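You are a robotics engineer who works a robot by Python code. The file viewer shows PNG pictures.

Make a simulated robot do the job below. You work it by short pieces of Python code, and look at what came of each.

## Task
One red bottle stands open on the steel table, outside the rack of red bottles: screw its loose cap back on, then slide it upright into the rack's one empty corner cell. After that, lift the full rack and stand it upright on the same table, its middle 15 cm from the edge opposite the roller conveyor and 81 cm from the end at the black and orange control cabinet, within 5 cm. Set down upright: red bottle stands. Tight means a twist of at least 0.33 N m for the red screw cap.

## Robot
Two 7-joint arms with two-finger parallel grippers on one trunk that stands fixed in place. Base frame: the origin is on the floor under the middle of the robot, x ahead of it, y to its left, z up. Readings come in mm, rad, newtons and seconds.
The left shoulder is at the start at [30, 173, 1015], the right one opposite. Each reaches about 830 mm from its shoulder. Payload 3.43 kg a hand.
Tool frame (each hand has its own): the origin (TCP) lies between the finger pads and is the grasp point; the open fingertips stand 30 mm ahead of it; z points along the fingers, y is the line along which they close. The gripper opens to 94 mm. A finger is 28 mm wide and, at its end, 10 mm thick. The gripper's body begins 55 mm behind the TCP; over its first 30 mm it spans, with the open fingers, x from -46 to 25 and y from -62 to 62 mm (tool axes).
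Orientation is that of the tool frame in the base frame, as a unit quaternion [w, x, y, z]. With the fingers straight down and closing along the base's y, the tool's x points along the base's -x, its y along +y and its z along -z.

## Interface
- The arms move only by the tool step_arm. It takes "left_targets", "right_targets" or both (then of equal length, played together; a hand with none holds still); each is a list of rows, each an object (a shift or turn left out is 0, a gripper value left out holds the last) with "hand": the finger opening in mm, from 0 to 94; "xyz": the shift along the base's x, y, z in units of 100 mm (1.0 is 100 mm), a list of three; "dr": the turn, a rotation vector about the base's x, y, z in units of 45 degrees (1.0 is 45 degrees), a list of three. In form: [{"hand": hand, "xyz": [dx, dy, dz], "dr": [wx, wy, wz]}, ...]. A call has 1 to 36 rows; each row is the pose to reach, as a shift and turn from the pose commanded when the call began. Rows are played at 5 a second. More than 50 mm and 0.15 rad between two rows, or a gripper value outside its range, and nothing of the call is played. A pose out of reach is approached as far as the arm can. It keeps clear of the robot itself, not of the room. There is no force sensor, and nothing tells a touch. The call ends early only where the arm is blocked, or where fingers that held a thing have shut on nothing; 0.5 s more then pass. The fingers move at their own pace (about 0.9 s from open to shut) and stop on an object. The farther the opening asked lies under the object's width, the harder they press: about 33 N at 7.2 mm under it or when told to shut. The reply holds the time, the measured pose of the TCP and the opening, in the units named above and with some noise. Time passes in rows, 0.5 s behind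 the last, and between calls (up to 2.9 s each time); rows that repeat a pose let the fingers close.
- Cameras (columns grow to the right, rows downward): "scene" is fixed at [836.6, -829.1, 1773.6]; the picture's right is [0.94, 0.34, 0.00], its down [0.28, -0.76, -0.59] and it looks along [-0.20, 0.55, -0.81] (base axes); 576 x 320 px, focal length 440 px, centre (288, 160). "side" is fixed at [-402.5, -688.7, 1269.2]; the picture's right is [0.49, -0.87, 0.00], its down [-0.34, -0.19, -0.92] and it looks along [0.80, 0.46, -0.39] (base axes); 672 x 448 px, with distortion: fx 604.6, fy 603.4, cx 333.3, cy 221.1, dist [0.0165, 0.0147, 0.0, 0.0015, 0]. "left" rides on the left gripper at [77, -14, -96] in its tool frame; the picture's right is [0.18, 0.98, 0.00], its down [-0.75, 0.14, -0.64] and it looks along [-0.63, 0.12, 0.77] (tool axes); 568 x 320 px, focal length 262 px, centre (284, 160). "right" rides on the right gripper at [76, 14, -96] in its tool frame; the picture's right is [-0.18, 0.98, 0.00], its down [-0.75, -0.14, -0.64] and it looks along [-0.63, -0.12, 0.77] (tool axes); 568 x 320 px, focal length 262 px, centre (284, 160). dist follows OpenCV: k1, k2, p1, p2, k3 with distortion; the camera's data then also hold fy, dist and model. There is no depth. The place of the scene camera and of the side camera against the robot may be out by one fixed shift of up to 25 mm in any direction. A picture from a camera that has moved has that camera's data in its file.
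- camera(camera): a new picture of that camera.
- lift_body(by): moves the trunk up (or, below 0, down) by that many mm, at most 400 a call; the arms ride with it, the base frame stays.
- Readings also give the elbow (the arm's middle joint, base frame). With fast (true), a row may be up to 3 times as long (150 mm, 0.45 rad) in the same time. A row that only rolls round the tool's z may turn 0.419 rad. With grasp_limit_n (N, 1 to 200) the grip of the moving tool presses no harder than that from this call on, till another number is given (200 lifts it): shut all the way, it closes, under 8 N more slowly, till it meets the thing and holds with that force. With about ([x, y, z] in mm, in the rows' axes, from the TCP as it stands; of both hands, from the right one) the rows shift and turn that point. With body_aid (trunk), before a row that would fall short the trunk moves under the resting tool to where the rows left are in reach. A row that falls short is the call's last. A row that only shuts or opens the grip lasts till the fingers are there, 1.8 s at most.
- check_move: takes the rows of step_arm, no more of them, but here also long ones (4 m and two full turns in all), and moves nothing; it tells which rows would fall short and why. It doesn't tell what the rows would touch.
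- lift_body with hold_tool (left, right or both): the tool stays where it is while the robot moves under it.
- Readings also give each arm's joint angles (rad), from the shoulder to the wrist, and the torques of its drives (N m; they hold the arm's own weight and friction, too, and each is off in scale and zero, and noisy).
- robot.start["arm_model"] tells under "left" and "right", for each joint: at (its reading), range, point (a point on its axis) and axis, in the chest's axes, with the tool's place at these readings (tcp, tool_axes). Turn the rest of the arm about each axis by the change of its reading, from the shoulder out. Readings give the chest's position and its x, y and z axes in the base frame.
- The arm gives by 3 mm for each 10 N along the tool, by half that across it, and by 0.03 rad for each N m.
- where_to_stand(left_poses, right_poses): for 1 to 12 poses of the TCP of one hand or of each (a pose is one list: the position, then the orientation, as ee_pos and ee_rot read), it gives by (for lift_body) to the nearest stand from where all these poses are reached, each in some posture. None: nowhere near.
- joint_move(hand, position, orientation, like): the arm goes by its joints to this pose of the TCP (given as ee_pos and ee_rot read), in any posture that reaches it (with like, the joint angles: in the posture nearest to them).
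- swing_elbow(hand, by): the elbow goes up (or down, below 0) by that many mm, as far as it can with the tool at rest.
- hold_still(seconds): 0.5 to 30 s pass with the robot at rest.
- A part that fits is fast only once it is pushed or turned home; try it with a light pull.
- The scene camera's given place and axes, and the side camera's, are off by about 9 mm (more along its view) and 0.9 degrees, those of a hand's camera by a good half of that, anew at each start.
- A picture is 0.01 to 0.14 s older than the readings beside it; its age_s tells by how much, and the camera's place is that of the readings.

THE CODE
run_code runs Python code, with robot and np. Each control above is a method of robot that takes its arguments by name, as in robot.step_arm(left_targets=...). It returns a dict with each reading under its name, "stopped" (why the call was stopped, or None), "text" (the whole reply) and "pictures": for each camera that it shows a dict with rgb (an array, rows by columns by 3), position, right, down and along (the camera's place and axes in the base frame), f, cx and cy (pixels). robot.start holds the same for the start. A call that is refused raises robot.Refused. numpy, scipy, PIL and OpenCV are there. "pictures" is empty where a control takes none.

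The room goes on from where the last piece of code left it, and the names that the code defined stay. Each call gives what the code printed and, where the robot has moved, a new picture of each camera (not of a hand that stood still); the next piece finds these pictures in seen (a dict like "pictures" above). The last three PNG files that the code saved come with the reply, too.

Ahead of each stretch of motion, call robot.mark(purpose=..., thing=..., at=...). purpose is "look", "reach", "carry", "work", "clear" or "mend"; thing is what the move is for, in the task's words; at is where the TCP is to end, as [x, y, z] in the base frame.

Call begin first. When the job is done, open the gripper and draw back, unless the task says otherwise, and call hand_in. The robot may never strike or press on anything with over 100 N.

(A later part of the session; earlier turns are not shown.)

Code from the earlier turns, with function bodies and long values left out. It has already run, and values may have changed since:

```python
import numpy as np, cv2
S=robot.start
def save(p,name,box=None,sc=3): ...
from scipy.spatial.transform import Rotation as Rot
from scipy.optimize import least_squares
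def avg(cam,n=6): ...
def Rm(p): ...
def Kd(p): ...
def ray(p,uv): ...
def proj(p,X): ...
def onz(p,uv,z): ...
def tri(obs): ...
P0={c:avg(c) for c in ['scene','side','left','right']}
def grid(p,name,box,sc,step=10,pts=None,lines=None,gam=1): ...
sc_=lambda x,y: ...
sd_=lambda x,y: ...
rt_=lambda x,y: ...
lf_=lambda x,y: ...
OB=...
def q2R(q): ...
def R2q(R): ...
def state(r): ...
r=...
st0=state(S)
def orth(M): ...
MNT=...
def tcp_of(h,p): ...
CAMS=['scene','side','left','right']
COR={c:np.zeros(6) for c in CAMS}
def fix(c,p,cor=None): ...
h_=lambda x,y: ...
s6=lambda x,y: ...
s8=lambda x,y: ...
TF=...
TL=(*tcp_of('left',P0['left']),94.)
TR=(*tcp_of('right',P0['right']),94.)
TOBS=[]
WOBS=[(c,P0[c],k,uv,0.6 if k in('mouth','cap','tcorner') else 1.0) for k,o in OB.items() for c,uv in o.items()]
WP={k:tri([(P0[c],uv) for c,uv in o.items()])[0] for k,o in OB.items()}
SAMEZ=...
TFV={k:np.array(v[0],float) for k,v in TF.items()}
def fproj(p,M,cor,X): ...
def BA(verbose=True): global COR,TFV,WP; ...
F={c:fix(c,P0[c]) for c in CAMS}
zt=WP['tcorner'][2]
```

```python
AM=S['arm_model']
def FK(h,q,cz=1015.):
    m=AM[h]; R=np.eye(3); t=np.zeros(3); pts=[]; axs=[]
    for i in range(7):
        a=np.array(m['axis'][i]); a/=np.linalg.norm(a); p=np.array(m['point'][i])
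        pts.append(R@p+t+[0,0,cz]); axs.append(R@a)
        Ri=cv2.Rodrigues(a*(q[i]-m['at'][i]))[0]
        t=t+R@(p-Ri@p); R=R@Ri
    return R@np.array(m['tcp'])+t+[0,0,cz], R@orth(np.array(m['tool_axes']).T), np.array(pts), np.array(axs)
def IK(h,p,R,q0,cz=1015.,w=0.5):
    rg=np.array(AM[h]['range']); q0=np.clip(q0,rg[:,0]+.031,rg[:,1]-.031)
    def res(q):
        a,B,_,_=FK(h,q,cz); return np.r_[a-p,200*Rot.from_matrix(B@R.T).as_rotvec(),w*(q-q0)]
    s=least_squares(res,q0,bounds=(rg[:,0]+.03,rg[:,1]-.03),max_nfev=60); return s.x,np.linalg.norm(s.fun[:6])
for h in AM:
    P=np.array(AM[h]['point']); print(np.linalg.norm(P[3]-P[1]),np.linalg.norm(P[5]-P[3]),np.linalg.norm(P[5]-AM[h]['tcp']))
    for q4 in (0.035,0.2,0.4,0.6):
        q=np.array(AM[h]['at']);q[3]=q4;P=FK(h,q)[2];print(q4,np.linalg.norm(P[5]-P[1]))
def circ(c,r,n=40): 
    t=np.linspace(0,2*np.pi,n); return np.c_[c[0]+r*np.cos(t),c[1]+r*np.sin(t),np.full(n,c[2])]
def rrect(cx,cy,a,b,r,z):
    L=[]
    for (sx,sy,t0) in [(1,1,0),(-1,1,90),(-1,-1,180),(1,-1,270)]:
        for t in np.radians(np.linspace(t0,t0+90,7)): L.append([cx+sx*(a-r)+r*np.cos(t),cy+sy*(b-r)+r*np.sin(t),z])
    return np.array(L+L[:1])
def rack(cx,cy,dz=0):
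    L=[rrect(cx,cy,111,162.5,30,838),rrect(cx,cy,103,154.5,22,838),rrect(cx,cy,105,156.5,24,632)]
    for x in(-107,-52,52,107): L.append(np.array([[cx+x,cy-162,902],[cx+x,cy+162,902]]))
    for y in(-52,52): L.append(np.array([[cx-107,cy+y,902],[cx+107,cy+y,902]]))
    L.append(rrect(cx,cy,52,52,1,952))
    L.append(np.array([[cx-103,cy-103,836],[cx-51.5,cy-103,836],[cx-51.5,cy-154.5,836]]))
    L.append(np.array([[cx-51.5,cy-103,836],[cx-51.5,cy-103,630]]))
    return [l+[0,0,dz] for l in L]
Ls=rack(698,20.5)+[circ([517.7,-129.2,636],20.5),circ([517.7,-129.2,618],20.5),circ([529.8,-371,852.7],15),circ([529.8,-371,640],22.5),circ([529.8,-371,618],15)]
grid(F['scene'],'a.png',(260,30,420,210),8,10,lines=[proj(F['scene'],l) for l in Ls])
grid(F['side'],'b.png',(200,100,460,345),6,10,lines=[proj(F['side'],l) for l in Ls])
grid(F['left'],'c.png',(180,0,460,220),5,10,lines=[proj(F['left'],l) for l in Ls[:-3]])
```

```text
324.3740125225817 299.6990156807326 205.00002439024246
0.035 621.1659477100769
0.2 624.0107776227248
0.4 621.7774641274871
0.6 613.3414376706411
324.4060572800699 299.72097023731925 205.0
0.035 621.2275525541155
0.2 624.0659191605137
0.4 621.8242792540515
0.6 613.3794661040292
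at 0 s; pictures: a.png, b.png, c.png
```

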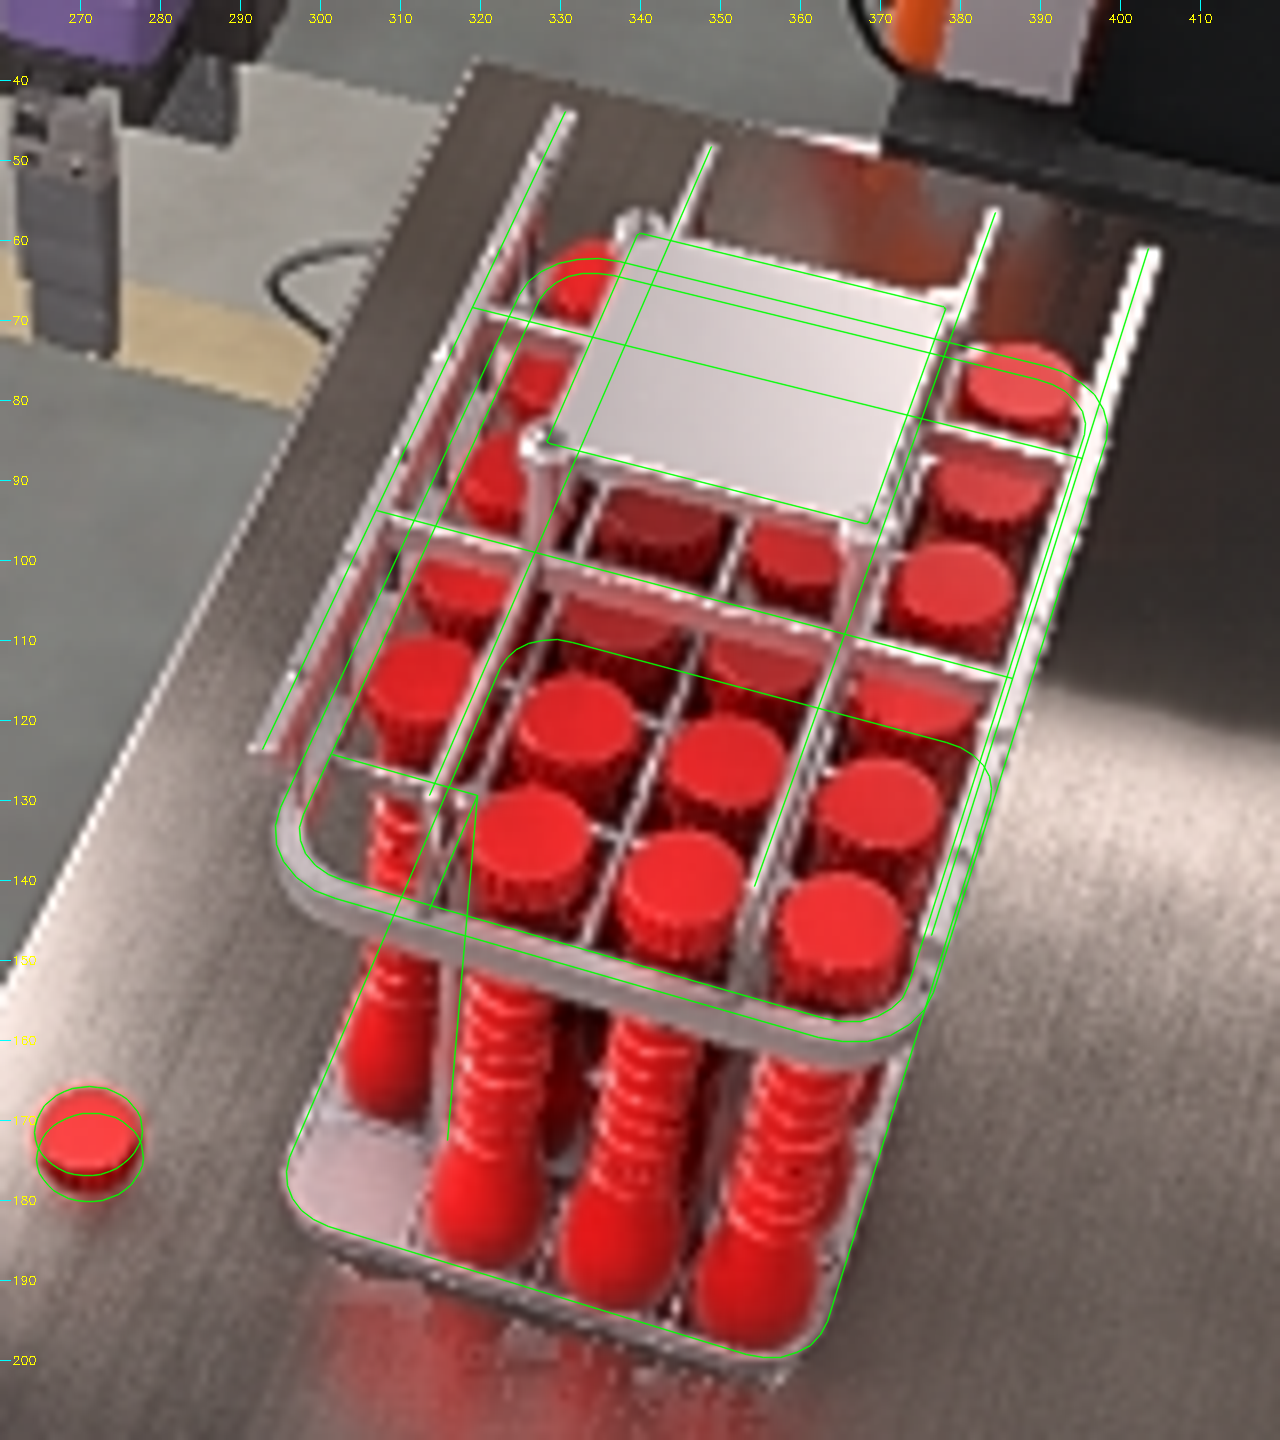

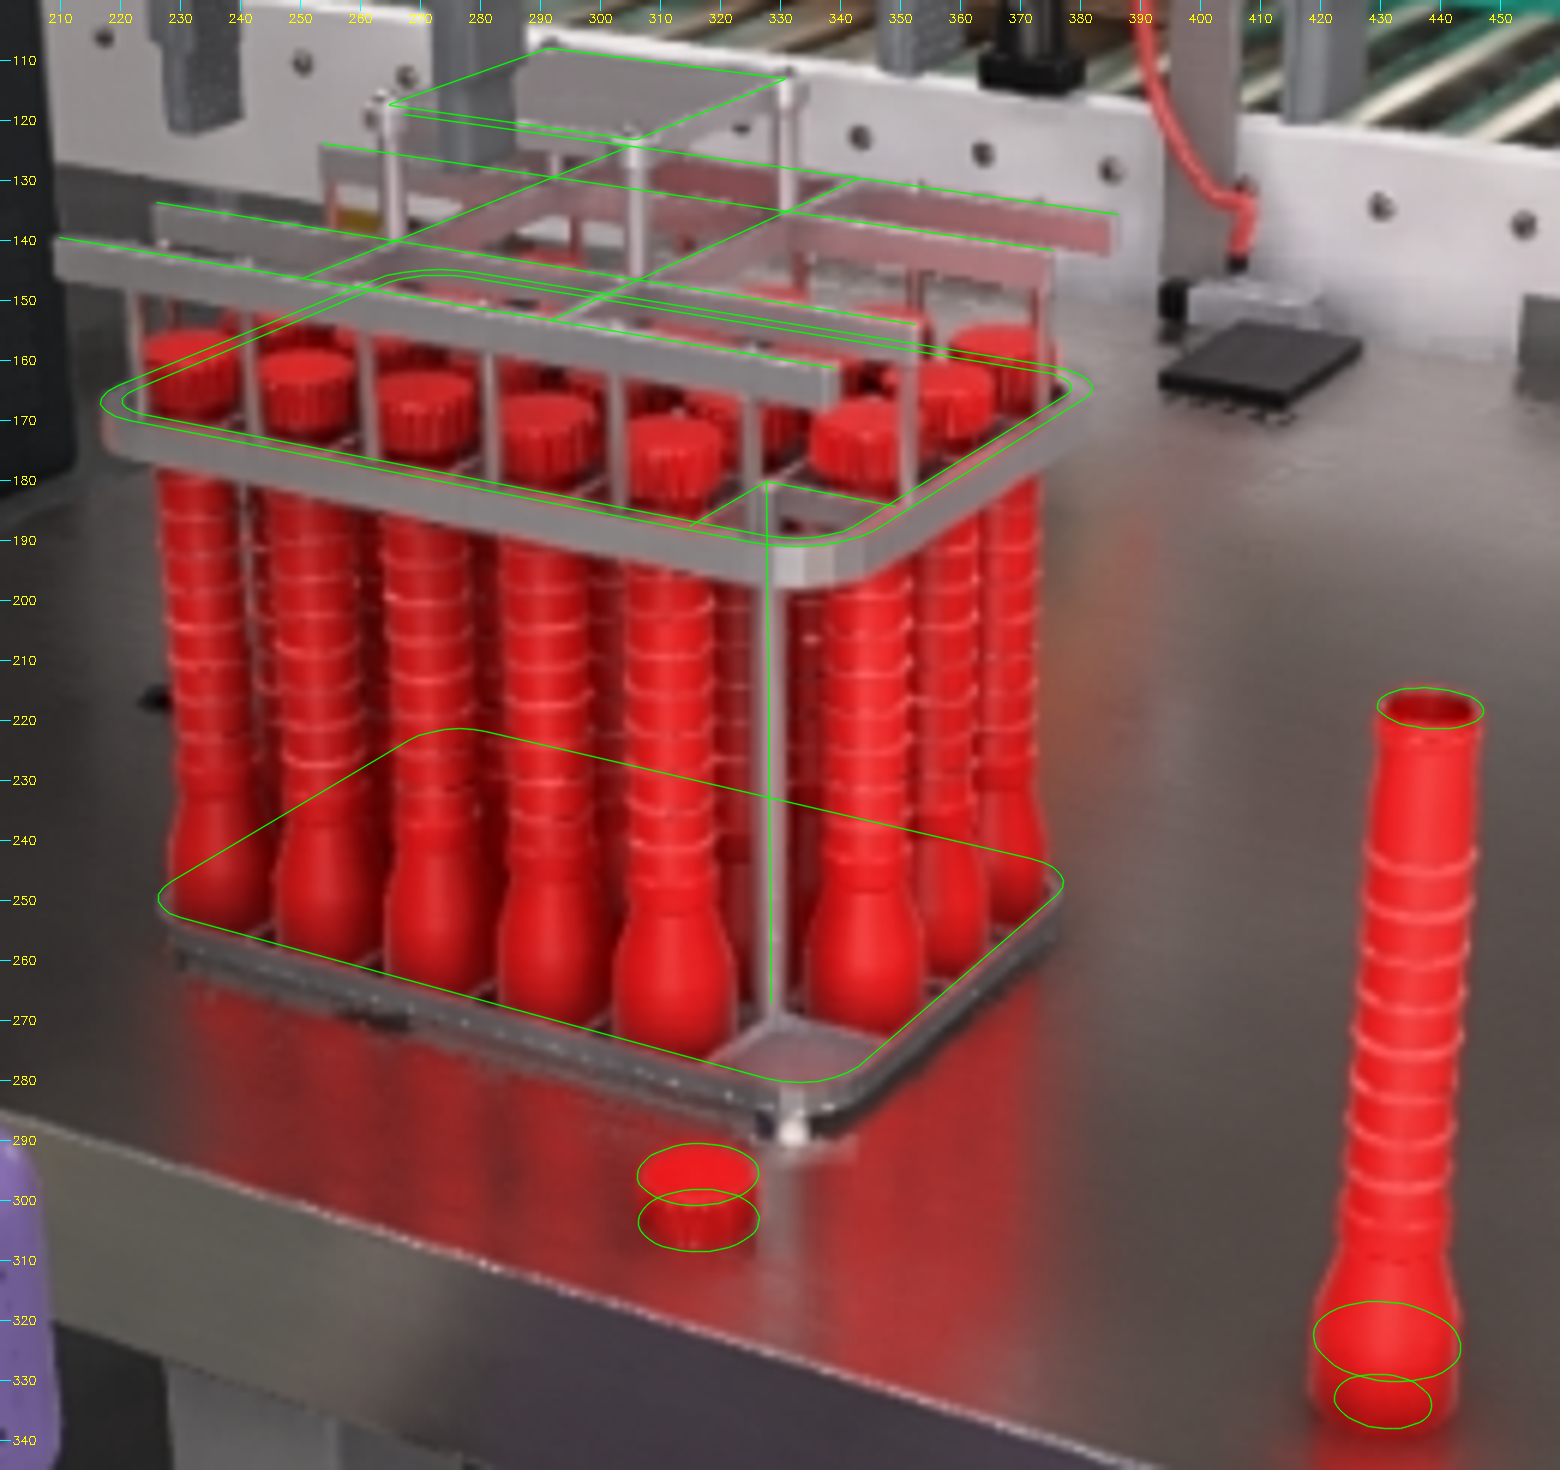

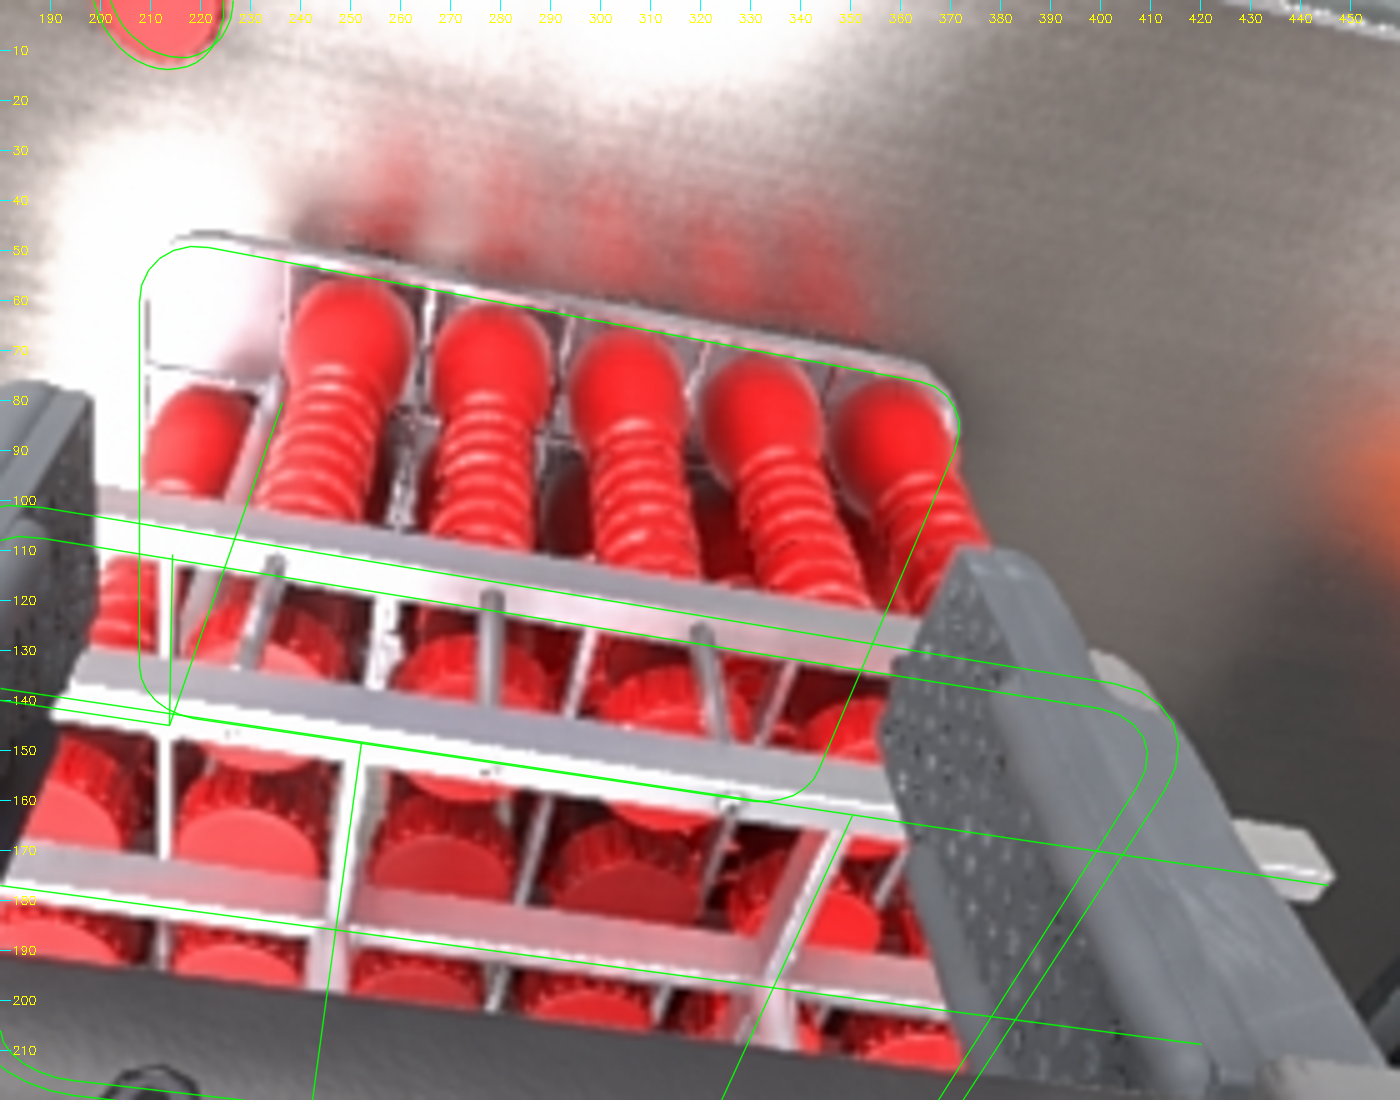

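```python
def toolrect(T,x0,x1,y,z): return np.array([T[0]+T[1]@np.array(v) for v in [(x0,-y,z),(x0,y,z),(x1,y,z),(x1,-y,z),(x0,-y,z)]])
Ls=[]
for T,h in ((TL,'left'),(TR,'right')):
    Ls+=[toolrect(T,-22,22,47,-55),toolrect(T,-23,23,48,-72),toolrect(T,-23,23,48,-100),circ(T[0]+[0,0,130],36)]
    _,_,P,A=FK(h,AM[h]['at']); a=A[5]; u=np.cross(a,[0,0,1]); t=np.linspace(0,6.284,40)
    for d in(-35,0,35): Ls.append(P[5]+d*a+42*(np.outer(np.cos(t),u)+np.outer(np.sin(t),[0,0,1])))
grid(F['side'],'a.png',(200,0,440,140),6,10,lines=[proj(F['side'],l) for l in Ls])
grid(F['scene'],'b.png',(90,0,300,150),7,10,lines=[proj(F['scene'],l) for l in Ls])
Ls=[rrect(698,20.5,54,54,1,952),rrect(698,20.5,54,54,1,942)]
grid(F['side'],'c.png',(250,100,350,160),14,10,lines=[proj(F['side'],l) for l in Ls])
from scipy.interpolate import CubicSpline, PchipInterpolator
from scipy.spatial.transform import Slerp, RotationSpline
RD=np.diag([-1.,1,-1])
Rz=lambda d:Rot.from_euler('z',d,degrees=True).as_matrix()
Rx=lambda d:Rot.from_euler('x',d,degrees=True).as_matrix()
Ry=lambda d:Rot.from_euler('y',d,degrees=True).as_matrix()
def frame(z,x):
    z=np.array(z,float);z/=np.linalg.norm(z);x=np.array(x,float);x-=z*(x@z);x/=np.linalg.norm(x);return np.c_[x,np.cross(z,x),z]
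CMD={'left':[np.array([502.5,-15.1,1011.3]),RD.copy(),94.],'right':[np.array([389.8,-331.6,1087.5]),RD.copy(),94.]}
def ease(n,a=0.25):
    t=np.arange(1,n+1)/n; v=1/(1-a)
    return np.where(t<a,v*t*t/(2*a),np.where(t>1-a,1-v*(1-t)**2/(2*a),v*(t-a/2)))
def path(start,ctrl,R1=None,w1=None,n=12,rspan=(0,1),wspan=(0,1),rv=None):
    """Bezier from start through control points, by arc length; turn and opening on the way"""
    p0,R0,w0=start; C=np.array([p0]+list(ctrl),float); u=np.linspace(0,1,400)
    from scipy.special import comb
    m=len(C)-1; B=sum(comb(m,i)*(u**i*(1-u)**(m-i))[:,None]*C[i] for i in range(m+1))
    L=np.r_[0,np.cumsum(np.linalg.norm(np.diff(B,axis=0),axis=1)+1e-9)]; L/=L[-1]
    if rv is None: rv=np.zeros(3) if R1 is None else Rot.from_matrix(R1@R0.T).as_rotvec()
    out=[]
    for s in ease(n):
        f=np.clip((s-rspan[0])/(rspan[1]-rspan[0]),0,1); g=np.clip((s-wspan[0])/(wspan[1]-wspan[0]),0,1)
        out.append([np.array([np.interp(s,L,B[:,k]) for k in range(3)]),Rot.from_rotvec(np.array(rv)*f).as_matrix()@R0,w0 if w1 is None else w0+(w1-w0)*g])
    return out
def rows(h,pth):
    p0,R0,w0=CMD[h]; out=[]
    for p,R,w in pth:
        d={'xyz':[float(v) for v in (p-p0)/100],'dr':[float(v) for v in Rot.from_matrix(R@R0.T).as_rotvec()/(np.pi/4)]}
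        if abs(w-w0)>1e-6: d['hand']=float(w)
        out.append(d)
    return out
def steps(h,pth):
    a=[CMD[h]]+pth
    return max(np.linalg.norm(x[0]-y[0]) for x,y in zip(a,a[1:])).round(1),round(max(Rot.from_matrix(x[1]@y[1].T).magnitude() for x,y in zip(a,a[1:])),3)
LAST=S
def show(r):
    global LAST; LAST=r
    print('t',r['time'],'stopped',r['stopped'],'chest',r['chest position'][2])
    for h in('left','right'):
        print(' ',h,r[h+'_ee_pos'],'err',(np.array(r[h+'_ee_pos'])-CMD[h][0]).round(1),Rot.from_matrix(q2R(r[h+'_ee_rot'])@CMD[h][1].T).as_rotvec().round(3),'w',r[h+'_width'])
        print('    q',r[h+'_joint angles'],'tau',r[h+'_joint torques'])
def go(left=None,right=None,**kw):
    a={}
    if left: a['left_targets']=rows('left',left)
    if right: a['right_targets']=rows('right',right)
    r=robot.step_arm(**a,**kw)
    if left: CMD['left']=list(left[-1])
    if right: CMD['right']=list(right[-1])
    show(r)
    if r['stopped']: print(r['text'])
    return r
def chk(left=None,right=None):
    a={}
    if left: a['left_targets']=rows('left',left)
    if right: a['right_targets']=rows('right',right)
    print(robot.check_move(**a)['text'])
def simq(h,pth,q=None,cz=None,every=3):
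    q=np.array(LAST[h+'_joint angles']) if q is None else q; cz=cz or LAST['chest position'][2]
    for i,(p,R,w) in enumerate(pth):
        q,e=IK(h,p,R,q,cz)
        if i%every==0 or i==len(pth)-1:
            P=FK(h,q,cz)[2]; print(i,p.round(),q.round(2),round(e,1),'elb',P[3].round(),'wr',P[5].round())
    return q
for a in (-60,):
  for up in (1,-1):
    d=np.array([np.cos(np.radians(a)),np.sin(np.radians(a)),0]); RB=frame(d,[0,0,up]); B=np.array([530,-371,810.])
    p1=path(CMD['left'],[[400,40,930]],RB,n=22); p2=path(p1[-1],[B-d*260,B],n=12)
    print(a,up); simq('left',p1+p2); chk(left=p1+p2)
```

```text
-60 1
0 [ 502.  -15. 1011.] [-0.58  0.76 -0.18  1.24 -0.19  1.31  0.51] 0.0 elb [ 240.  124. 1258.] wr [ 503.  -13. 1216.]
3 [ 493.  -10. 1004.] [-0.51  0.72 -0.16  1.3  -0.06  1.28  0.56] 0.0 elb [ 241.  144. 1260.] wr [ 508.   19. 1206.]
6 [476.  -1. 990.] [-0.35  0.64 -0.12  1.47  0.22  1.16  0.6 ] 0.0 elb [ 237.  187. 1264.] wr [ 505.   87. 1173.]
9 [457.   9. 976.] [-0.16  0.56 -0.05  1.7   0.56  1.02  0.54] 0.0 elb [ 229.  231. 1265.] wr [ 480.  152. 1120.]
12 [439.  19. 961.] [0.04 0.53 0.02 1.95 0.97 0.94 0.36] 0.0 elb [ 223.  270. 1258.] wr [ 434.  200. 1057.]
15 [420.  29. 946.] [0.23 0.56 0.08 2.19 1.42 0.98 0.09] 0.0 elb [ 226.  301. 1241.] wr [373. 223. 991.]
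18 [405.  37. 934.] [ 0.33  0.63  0.1   2.37  1.74  1.12 -0.1 ] 0.0 elb [ 239.  320. 1216.] wr [317. 222. 944.]
21 [400.  40. 930.] [ 0.37  0.67  0.11  2.43  1.84  1.19 -0.16] 0.0 elb [ 245.  325. 1205.] wr [297. 217. 930.]
24 [404. -26. 892.] [ 0.25  0.9   0.17  2.37  2.05  1.2  -0.36] 0.0 elb [ 297.  290. 1157.] wr [301. 151. 892.]
27 [ 435. -165.  837.] [-0.    1.26  0.28  2.04  2.34  1.16 -0.48] 0.0 elb [ 347.  186. 1082.] wr [333.  13. 837.]
30 [ 494. -304.  813.] [-0.24  1.54  0.37  1.45  2.44  0.91 -0.38] 0.0 elb [ 341.   80. 1024.] wr [ 391. -126.  813.]
33 [ 530. -371.  810.] [-0.38  1.72  0.41  1.    2.37  0.7  -0.21] 0.0 elb [316.  23. 984.] wr [ 427. -194.  810.]
every row is in reach
-60 -1
0 [ 502.  -15. 1011.] [-0.58  0.75 -0.18  1.25 -0.2   1.3   0.5 ] 0.0 elb [ 238.  124. 1260.] wr [ 500.  -14. 1216.]
3 [ 493.  -10. 1004.] [-0.59  0.63 -0.17  1.47 -0.23  1.06  0.46] 0.0 elb [ 215.  147. 1281.] wr [ 469.    5. 1207.]
6 [476.  -1. 990.] [-0.54  0.44 -0.14  1.85 -0.28  0.6   0.36] 0.0 elb [ 177.  191. 1304.] wr [ 409.   48. 1178.]
9 [457.   9. 976.] [-0.31  0.32  0.02  2.17 -0.28  0.12  0.13] 0.0 elb [ 158.  236. 1307.] wr [ 356.   97. 1131.]
12 [439.  19. 961.] [ 0.15  0.33  0.35  2.39 -0.62 -0.33  0.13] 0.0 elb [ 167.  282. 1289.] wr [ 319.  143. 1071.]
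15 [420.  29. 946.] [ 0.34  0.46  0.32  2.48 -0.94 -0.77 -0.  ] 0.0 elb [ 198.  312. 1256.] wr [ 299.  184. 1004.]
18 [405.  37. 934.] [ 0.47  0.63  0.27  2.45 -1.22 -1.03 -0.14] 0.0 elb [ 229.  340. 1210.] wr [296. 210. 949.]
21 [400.  40. 930.] [ 0.5   0.69  0.26  2.43 -1.32 -1.1  -0.18] 0.0 elb [ 238.  348. 1193.] wr [298. 218. 930.]
24 [404. -26. 892.] [ 0.37  0.92  0.29  2.37 -1.11 -1.11 -0.41] 0.0 elb [ 293.  315. 1143.] wr [302. 152. 892.]
27 [ 435. -165.  837.] [ 0.09  1.29  0.37  2.04 -0.82 -1.08 -0.56] 0.0 elb [ 349.  207. 1065.] wr [333.  13. 837.]
30 [ 494. -304.  813.] [-0.18  1.57  0.46  1.45 -0.73 -0.86 -0.45] 0.0 elb [ 345.   94. 1010.] wr [ 391. -126.  813.]
33 [ 530. -371.  810.] [-0.34  1.74  0.5   1.   -0.82 -0.66 -0.27] 0.0 elb [319.  32. 975.] wr [ 428. -193.  810.]
every row is in reach
at 0 s; pictures: scene, side, a.png, b.png, c.png
```

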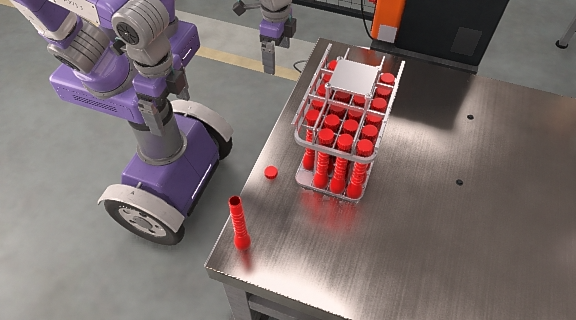

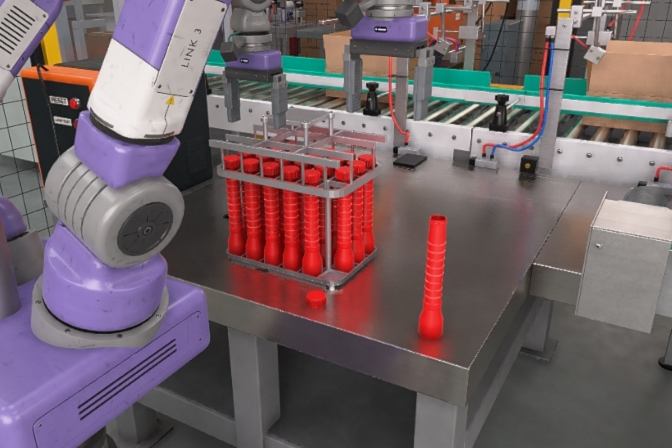

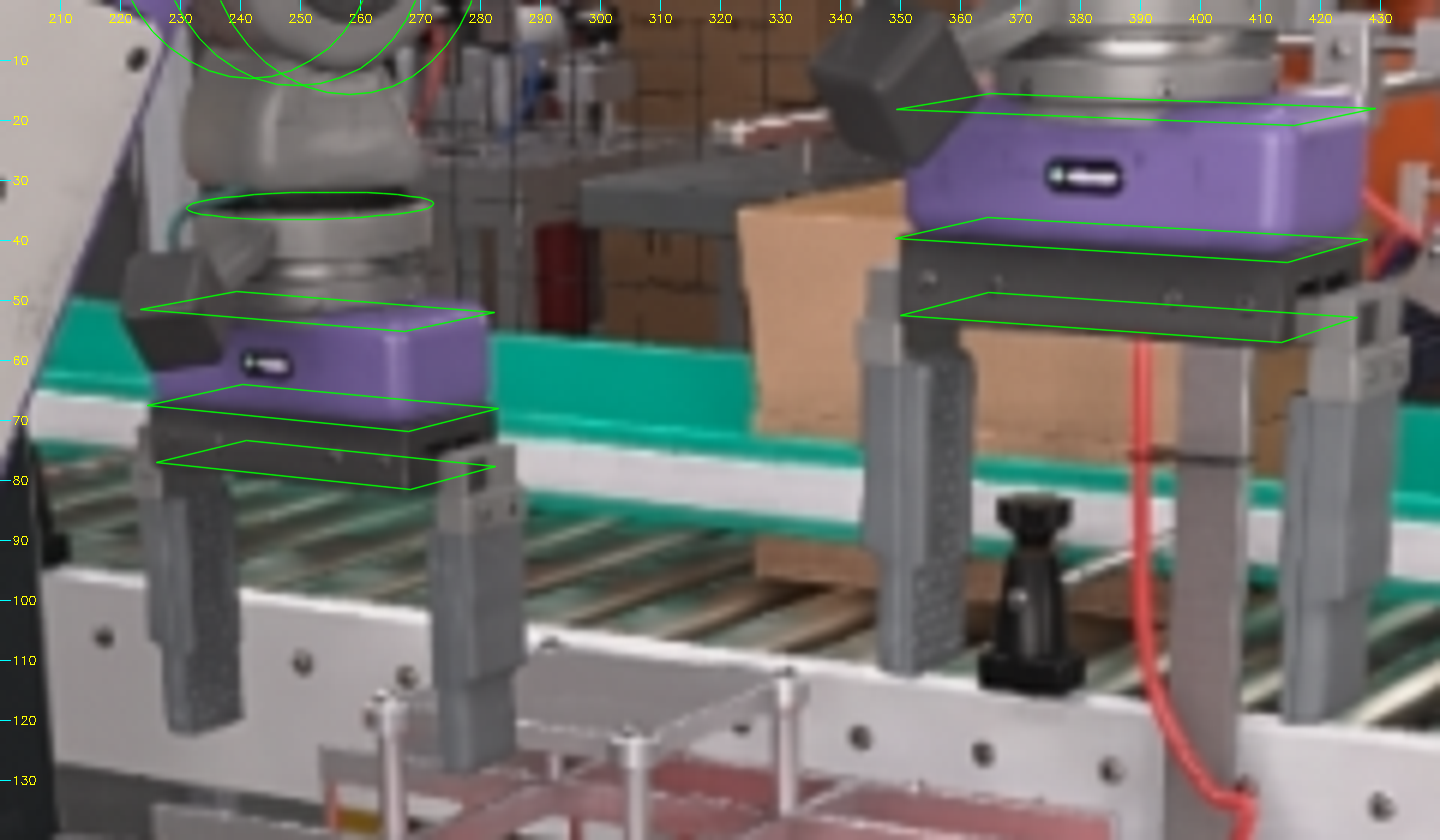

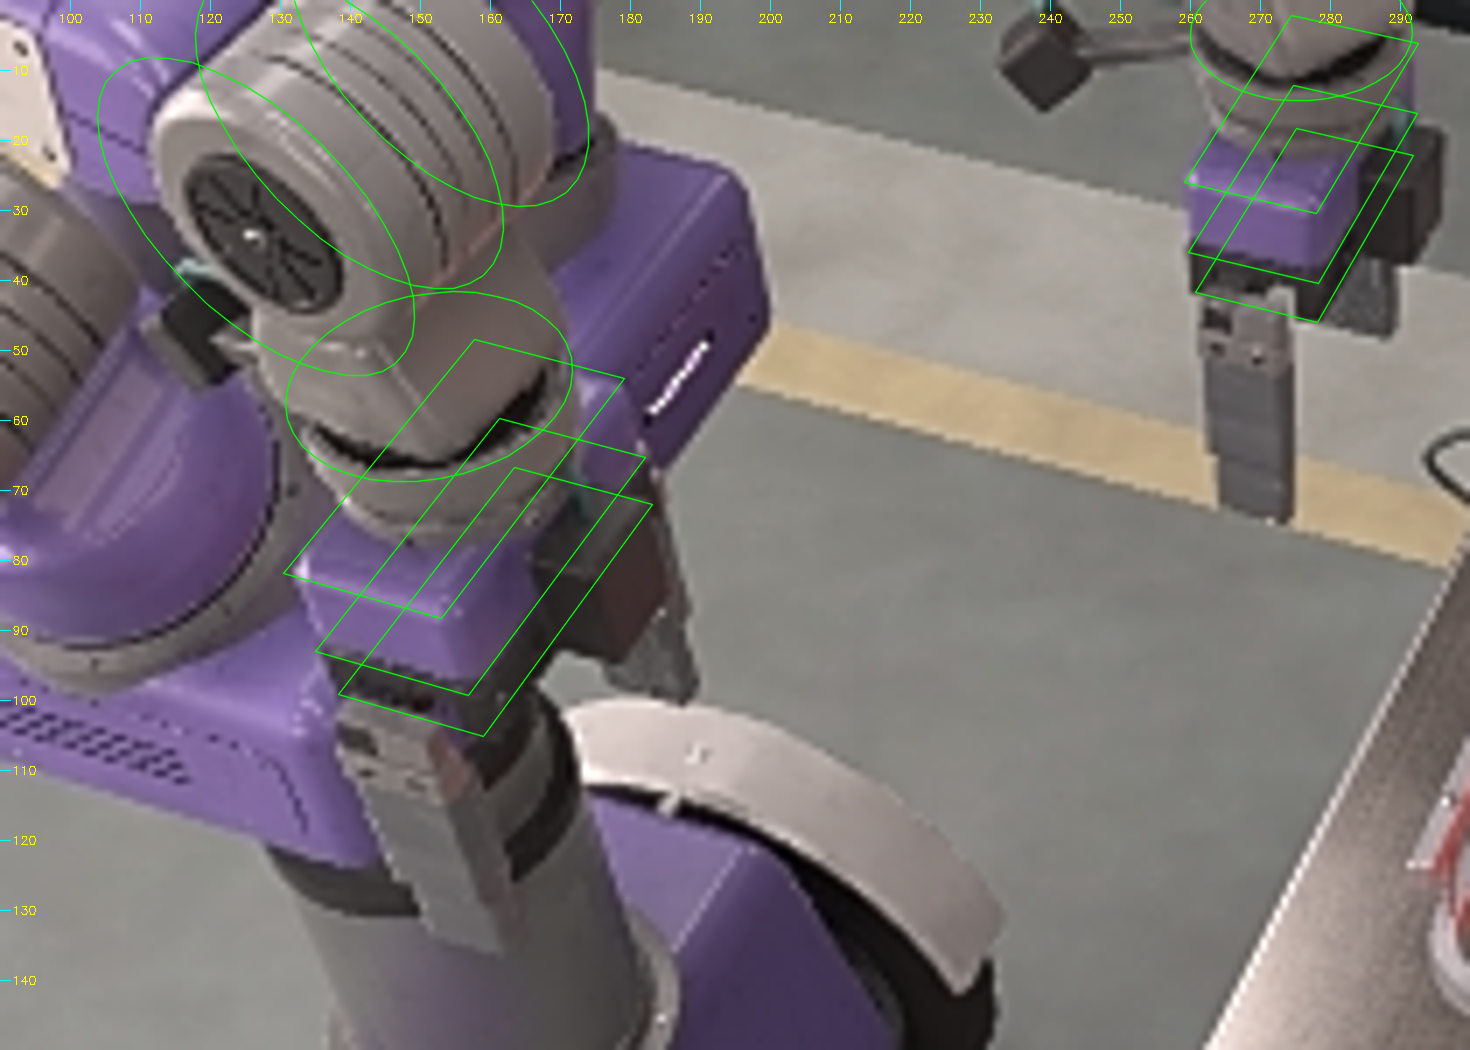

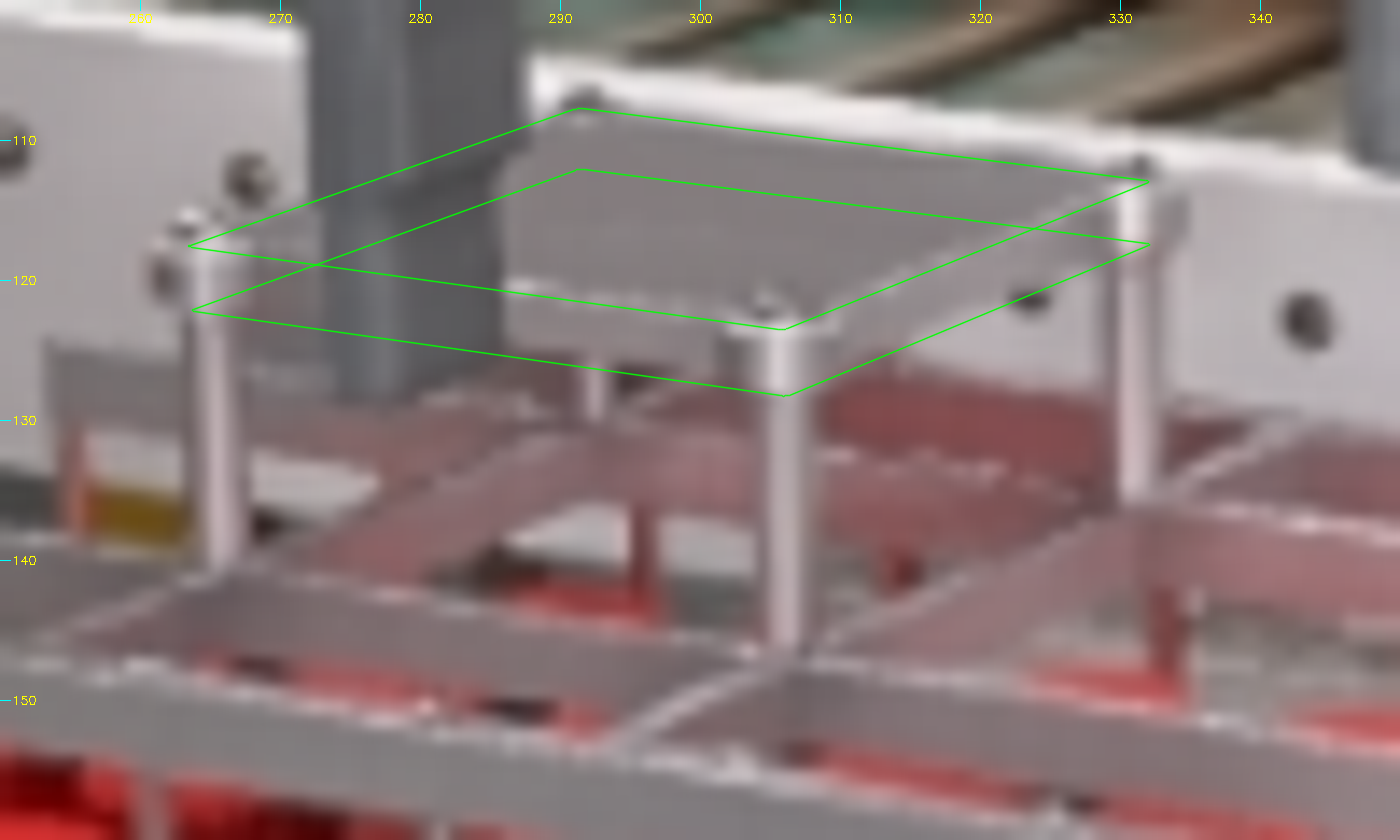

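```python
dB=np.array([np.cos(np.radians(-60)),np.sin(np.radians(-60)),0]); RB=frame(dB,[0,0,1])
pl=path(CMD['left'],[[425,20,905]],RB,70,n=23)
pr=path(CMD['right'],[[500,-150,930],[517.7,-129.2,715]],RD,62,n=23)
print(steps('left',pl),steps('right',pr)); simq('right',pr,every=6)
t=robot.check_move(left_targets=rows('left',pl),right_targets=rows('right',pr))['text']; print(t)
if 'every row' in t:
    robot.mark(purpose='reach',thing='loose red cap',at=[518,-129,651])
    r=go(pl,pr)
    P1={c:avg(c,4) for c in CAMS}
    for h in('left','right'): print(tcp_of(h,P1[h])[0])
    f=fix('right',P1['right'])
    grid(f,'a.png',(130,0,430,200),5,20,lines=[proj(f,circ(WP['cap'],19.7))])
    grid(P1['left'],'b.png',(130,0,430,200),5,20)
    grid(P1['side'],'c.png',(190,140,400,320),7,10)
```

```text
(np.float64(7.9), 0.14) (np.float64(26.4), 0.0)
0 [ 391. -330. 1086.] [ 0.16  0.09  0.01  1.61 -0.35  1.39 -0.09] 0.0 elb [  94. -292. 1311.] wr [ 391. -330. 1291.]
6 [ 433. -261. 1017.] [ 0.07  0.25  0.06  1.71 -0.39  1.2   0.13] 0.0 elb [ 144. -284. 1298.] wr [ 433. -261. 1222.]
12 [ 484. -178.  892.] [-0.02  0.59  0.04  1.71 -0.47  0.93  0.36] 0.0 elb [ 238. -253. 1251.] wr [ 484. -178. 1097.]
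18 [ 514. -134.  751.] [-0.05  0.96 -0.02  1.57 -0.54  0.7   0.47] 0.0 elb [ 315. -215. 1165.] wr [ 514. -134.  956.]
22 [ 518. -129.  715.] [-0.04  1.06 -0.03  1.52 -0.55  0.65  0.48] 0.0 elb [ 328. -207. 1139.] wr [ 518. -129.  920.]
every row is in reach
t 5.0 stopped None chest 1015.5
  left [426.6, 19.5, 904.7] err [ 1.6 -0.5 -0.3] [-0.001  0.001  0.003] w 71.2
    q [0.456, 0.817, 0.272, 2.321, 1.868, 1.075, -0.216] tau [-4.46, -13.29, 3.91, -0.53, -0.23, 1.0, -0.02]
  right [517.6, -129.7, 714.3] err [-0.1 -0.5 -0.7] [ 0.     0.006 -0.002] w 62.1
    q [-0.045, 1.059, -0.04, 1.513, -0.534, 0.651, 0.469] tau [-7.0, -13.94, 1.71, -3.14, -0.03, 0.07, -0.05]
[423.923  19.94  905.671]
[ 517.596 -128.418  714.582]
at 5 s; pictures: scene, right, left, side, a.png, b.png, c.png
```

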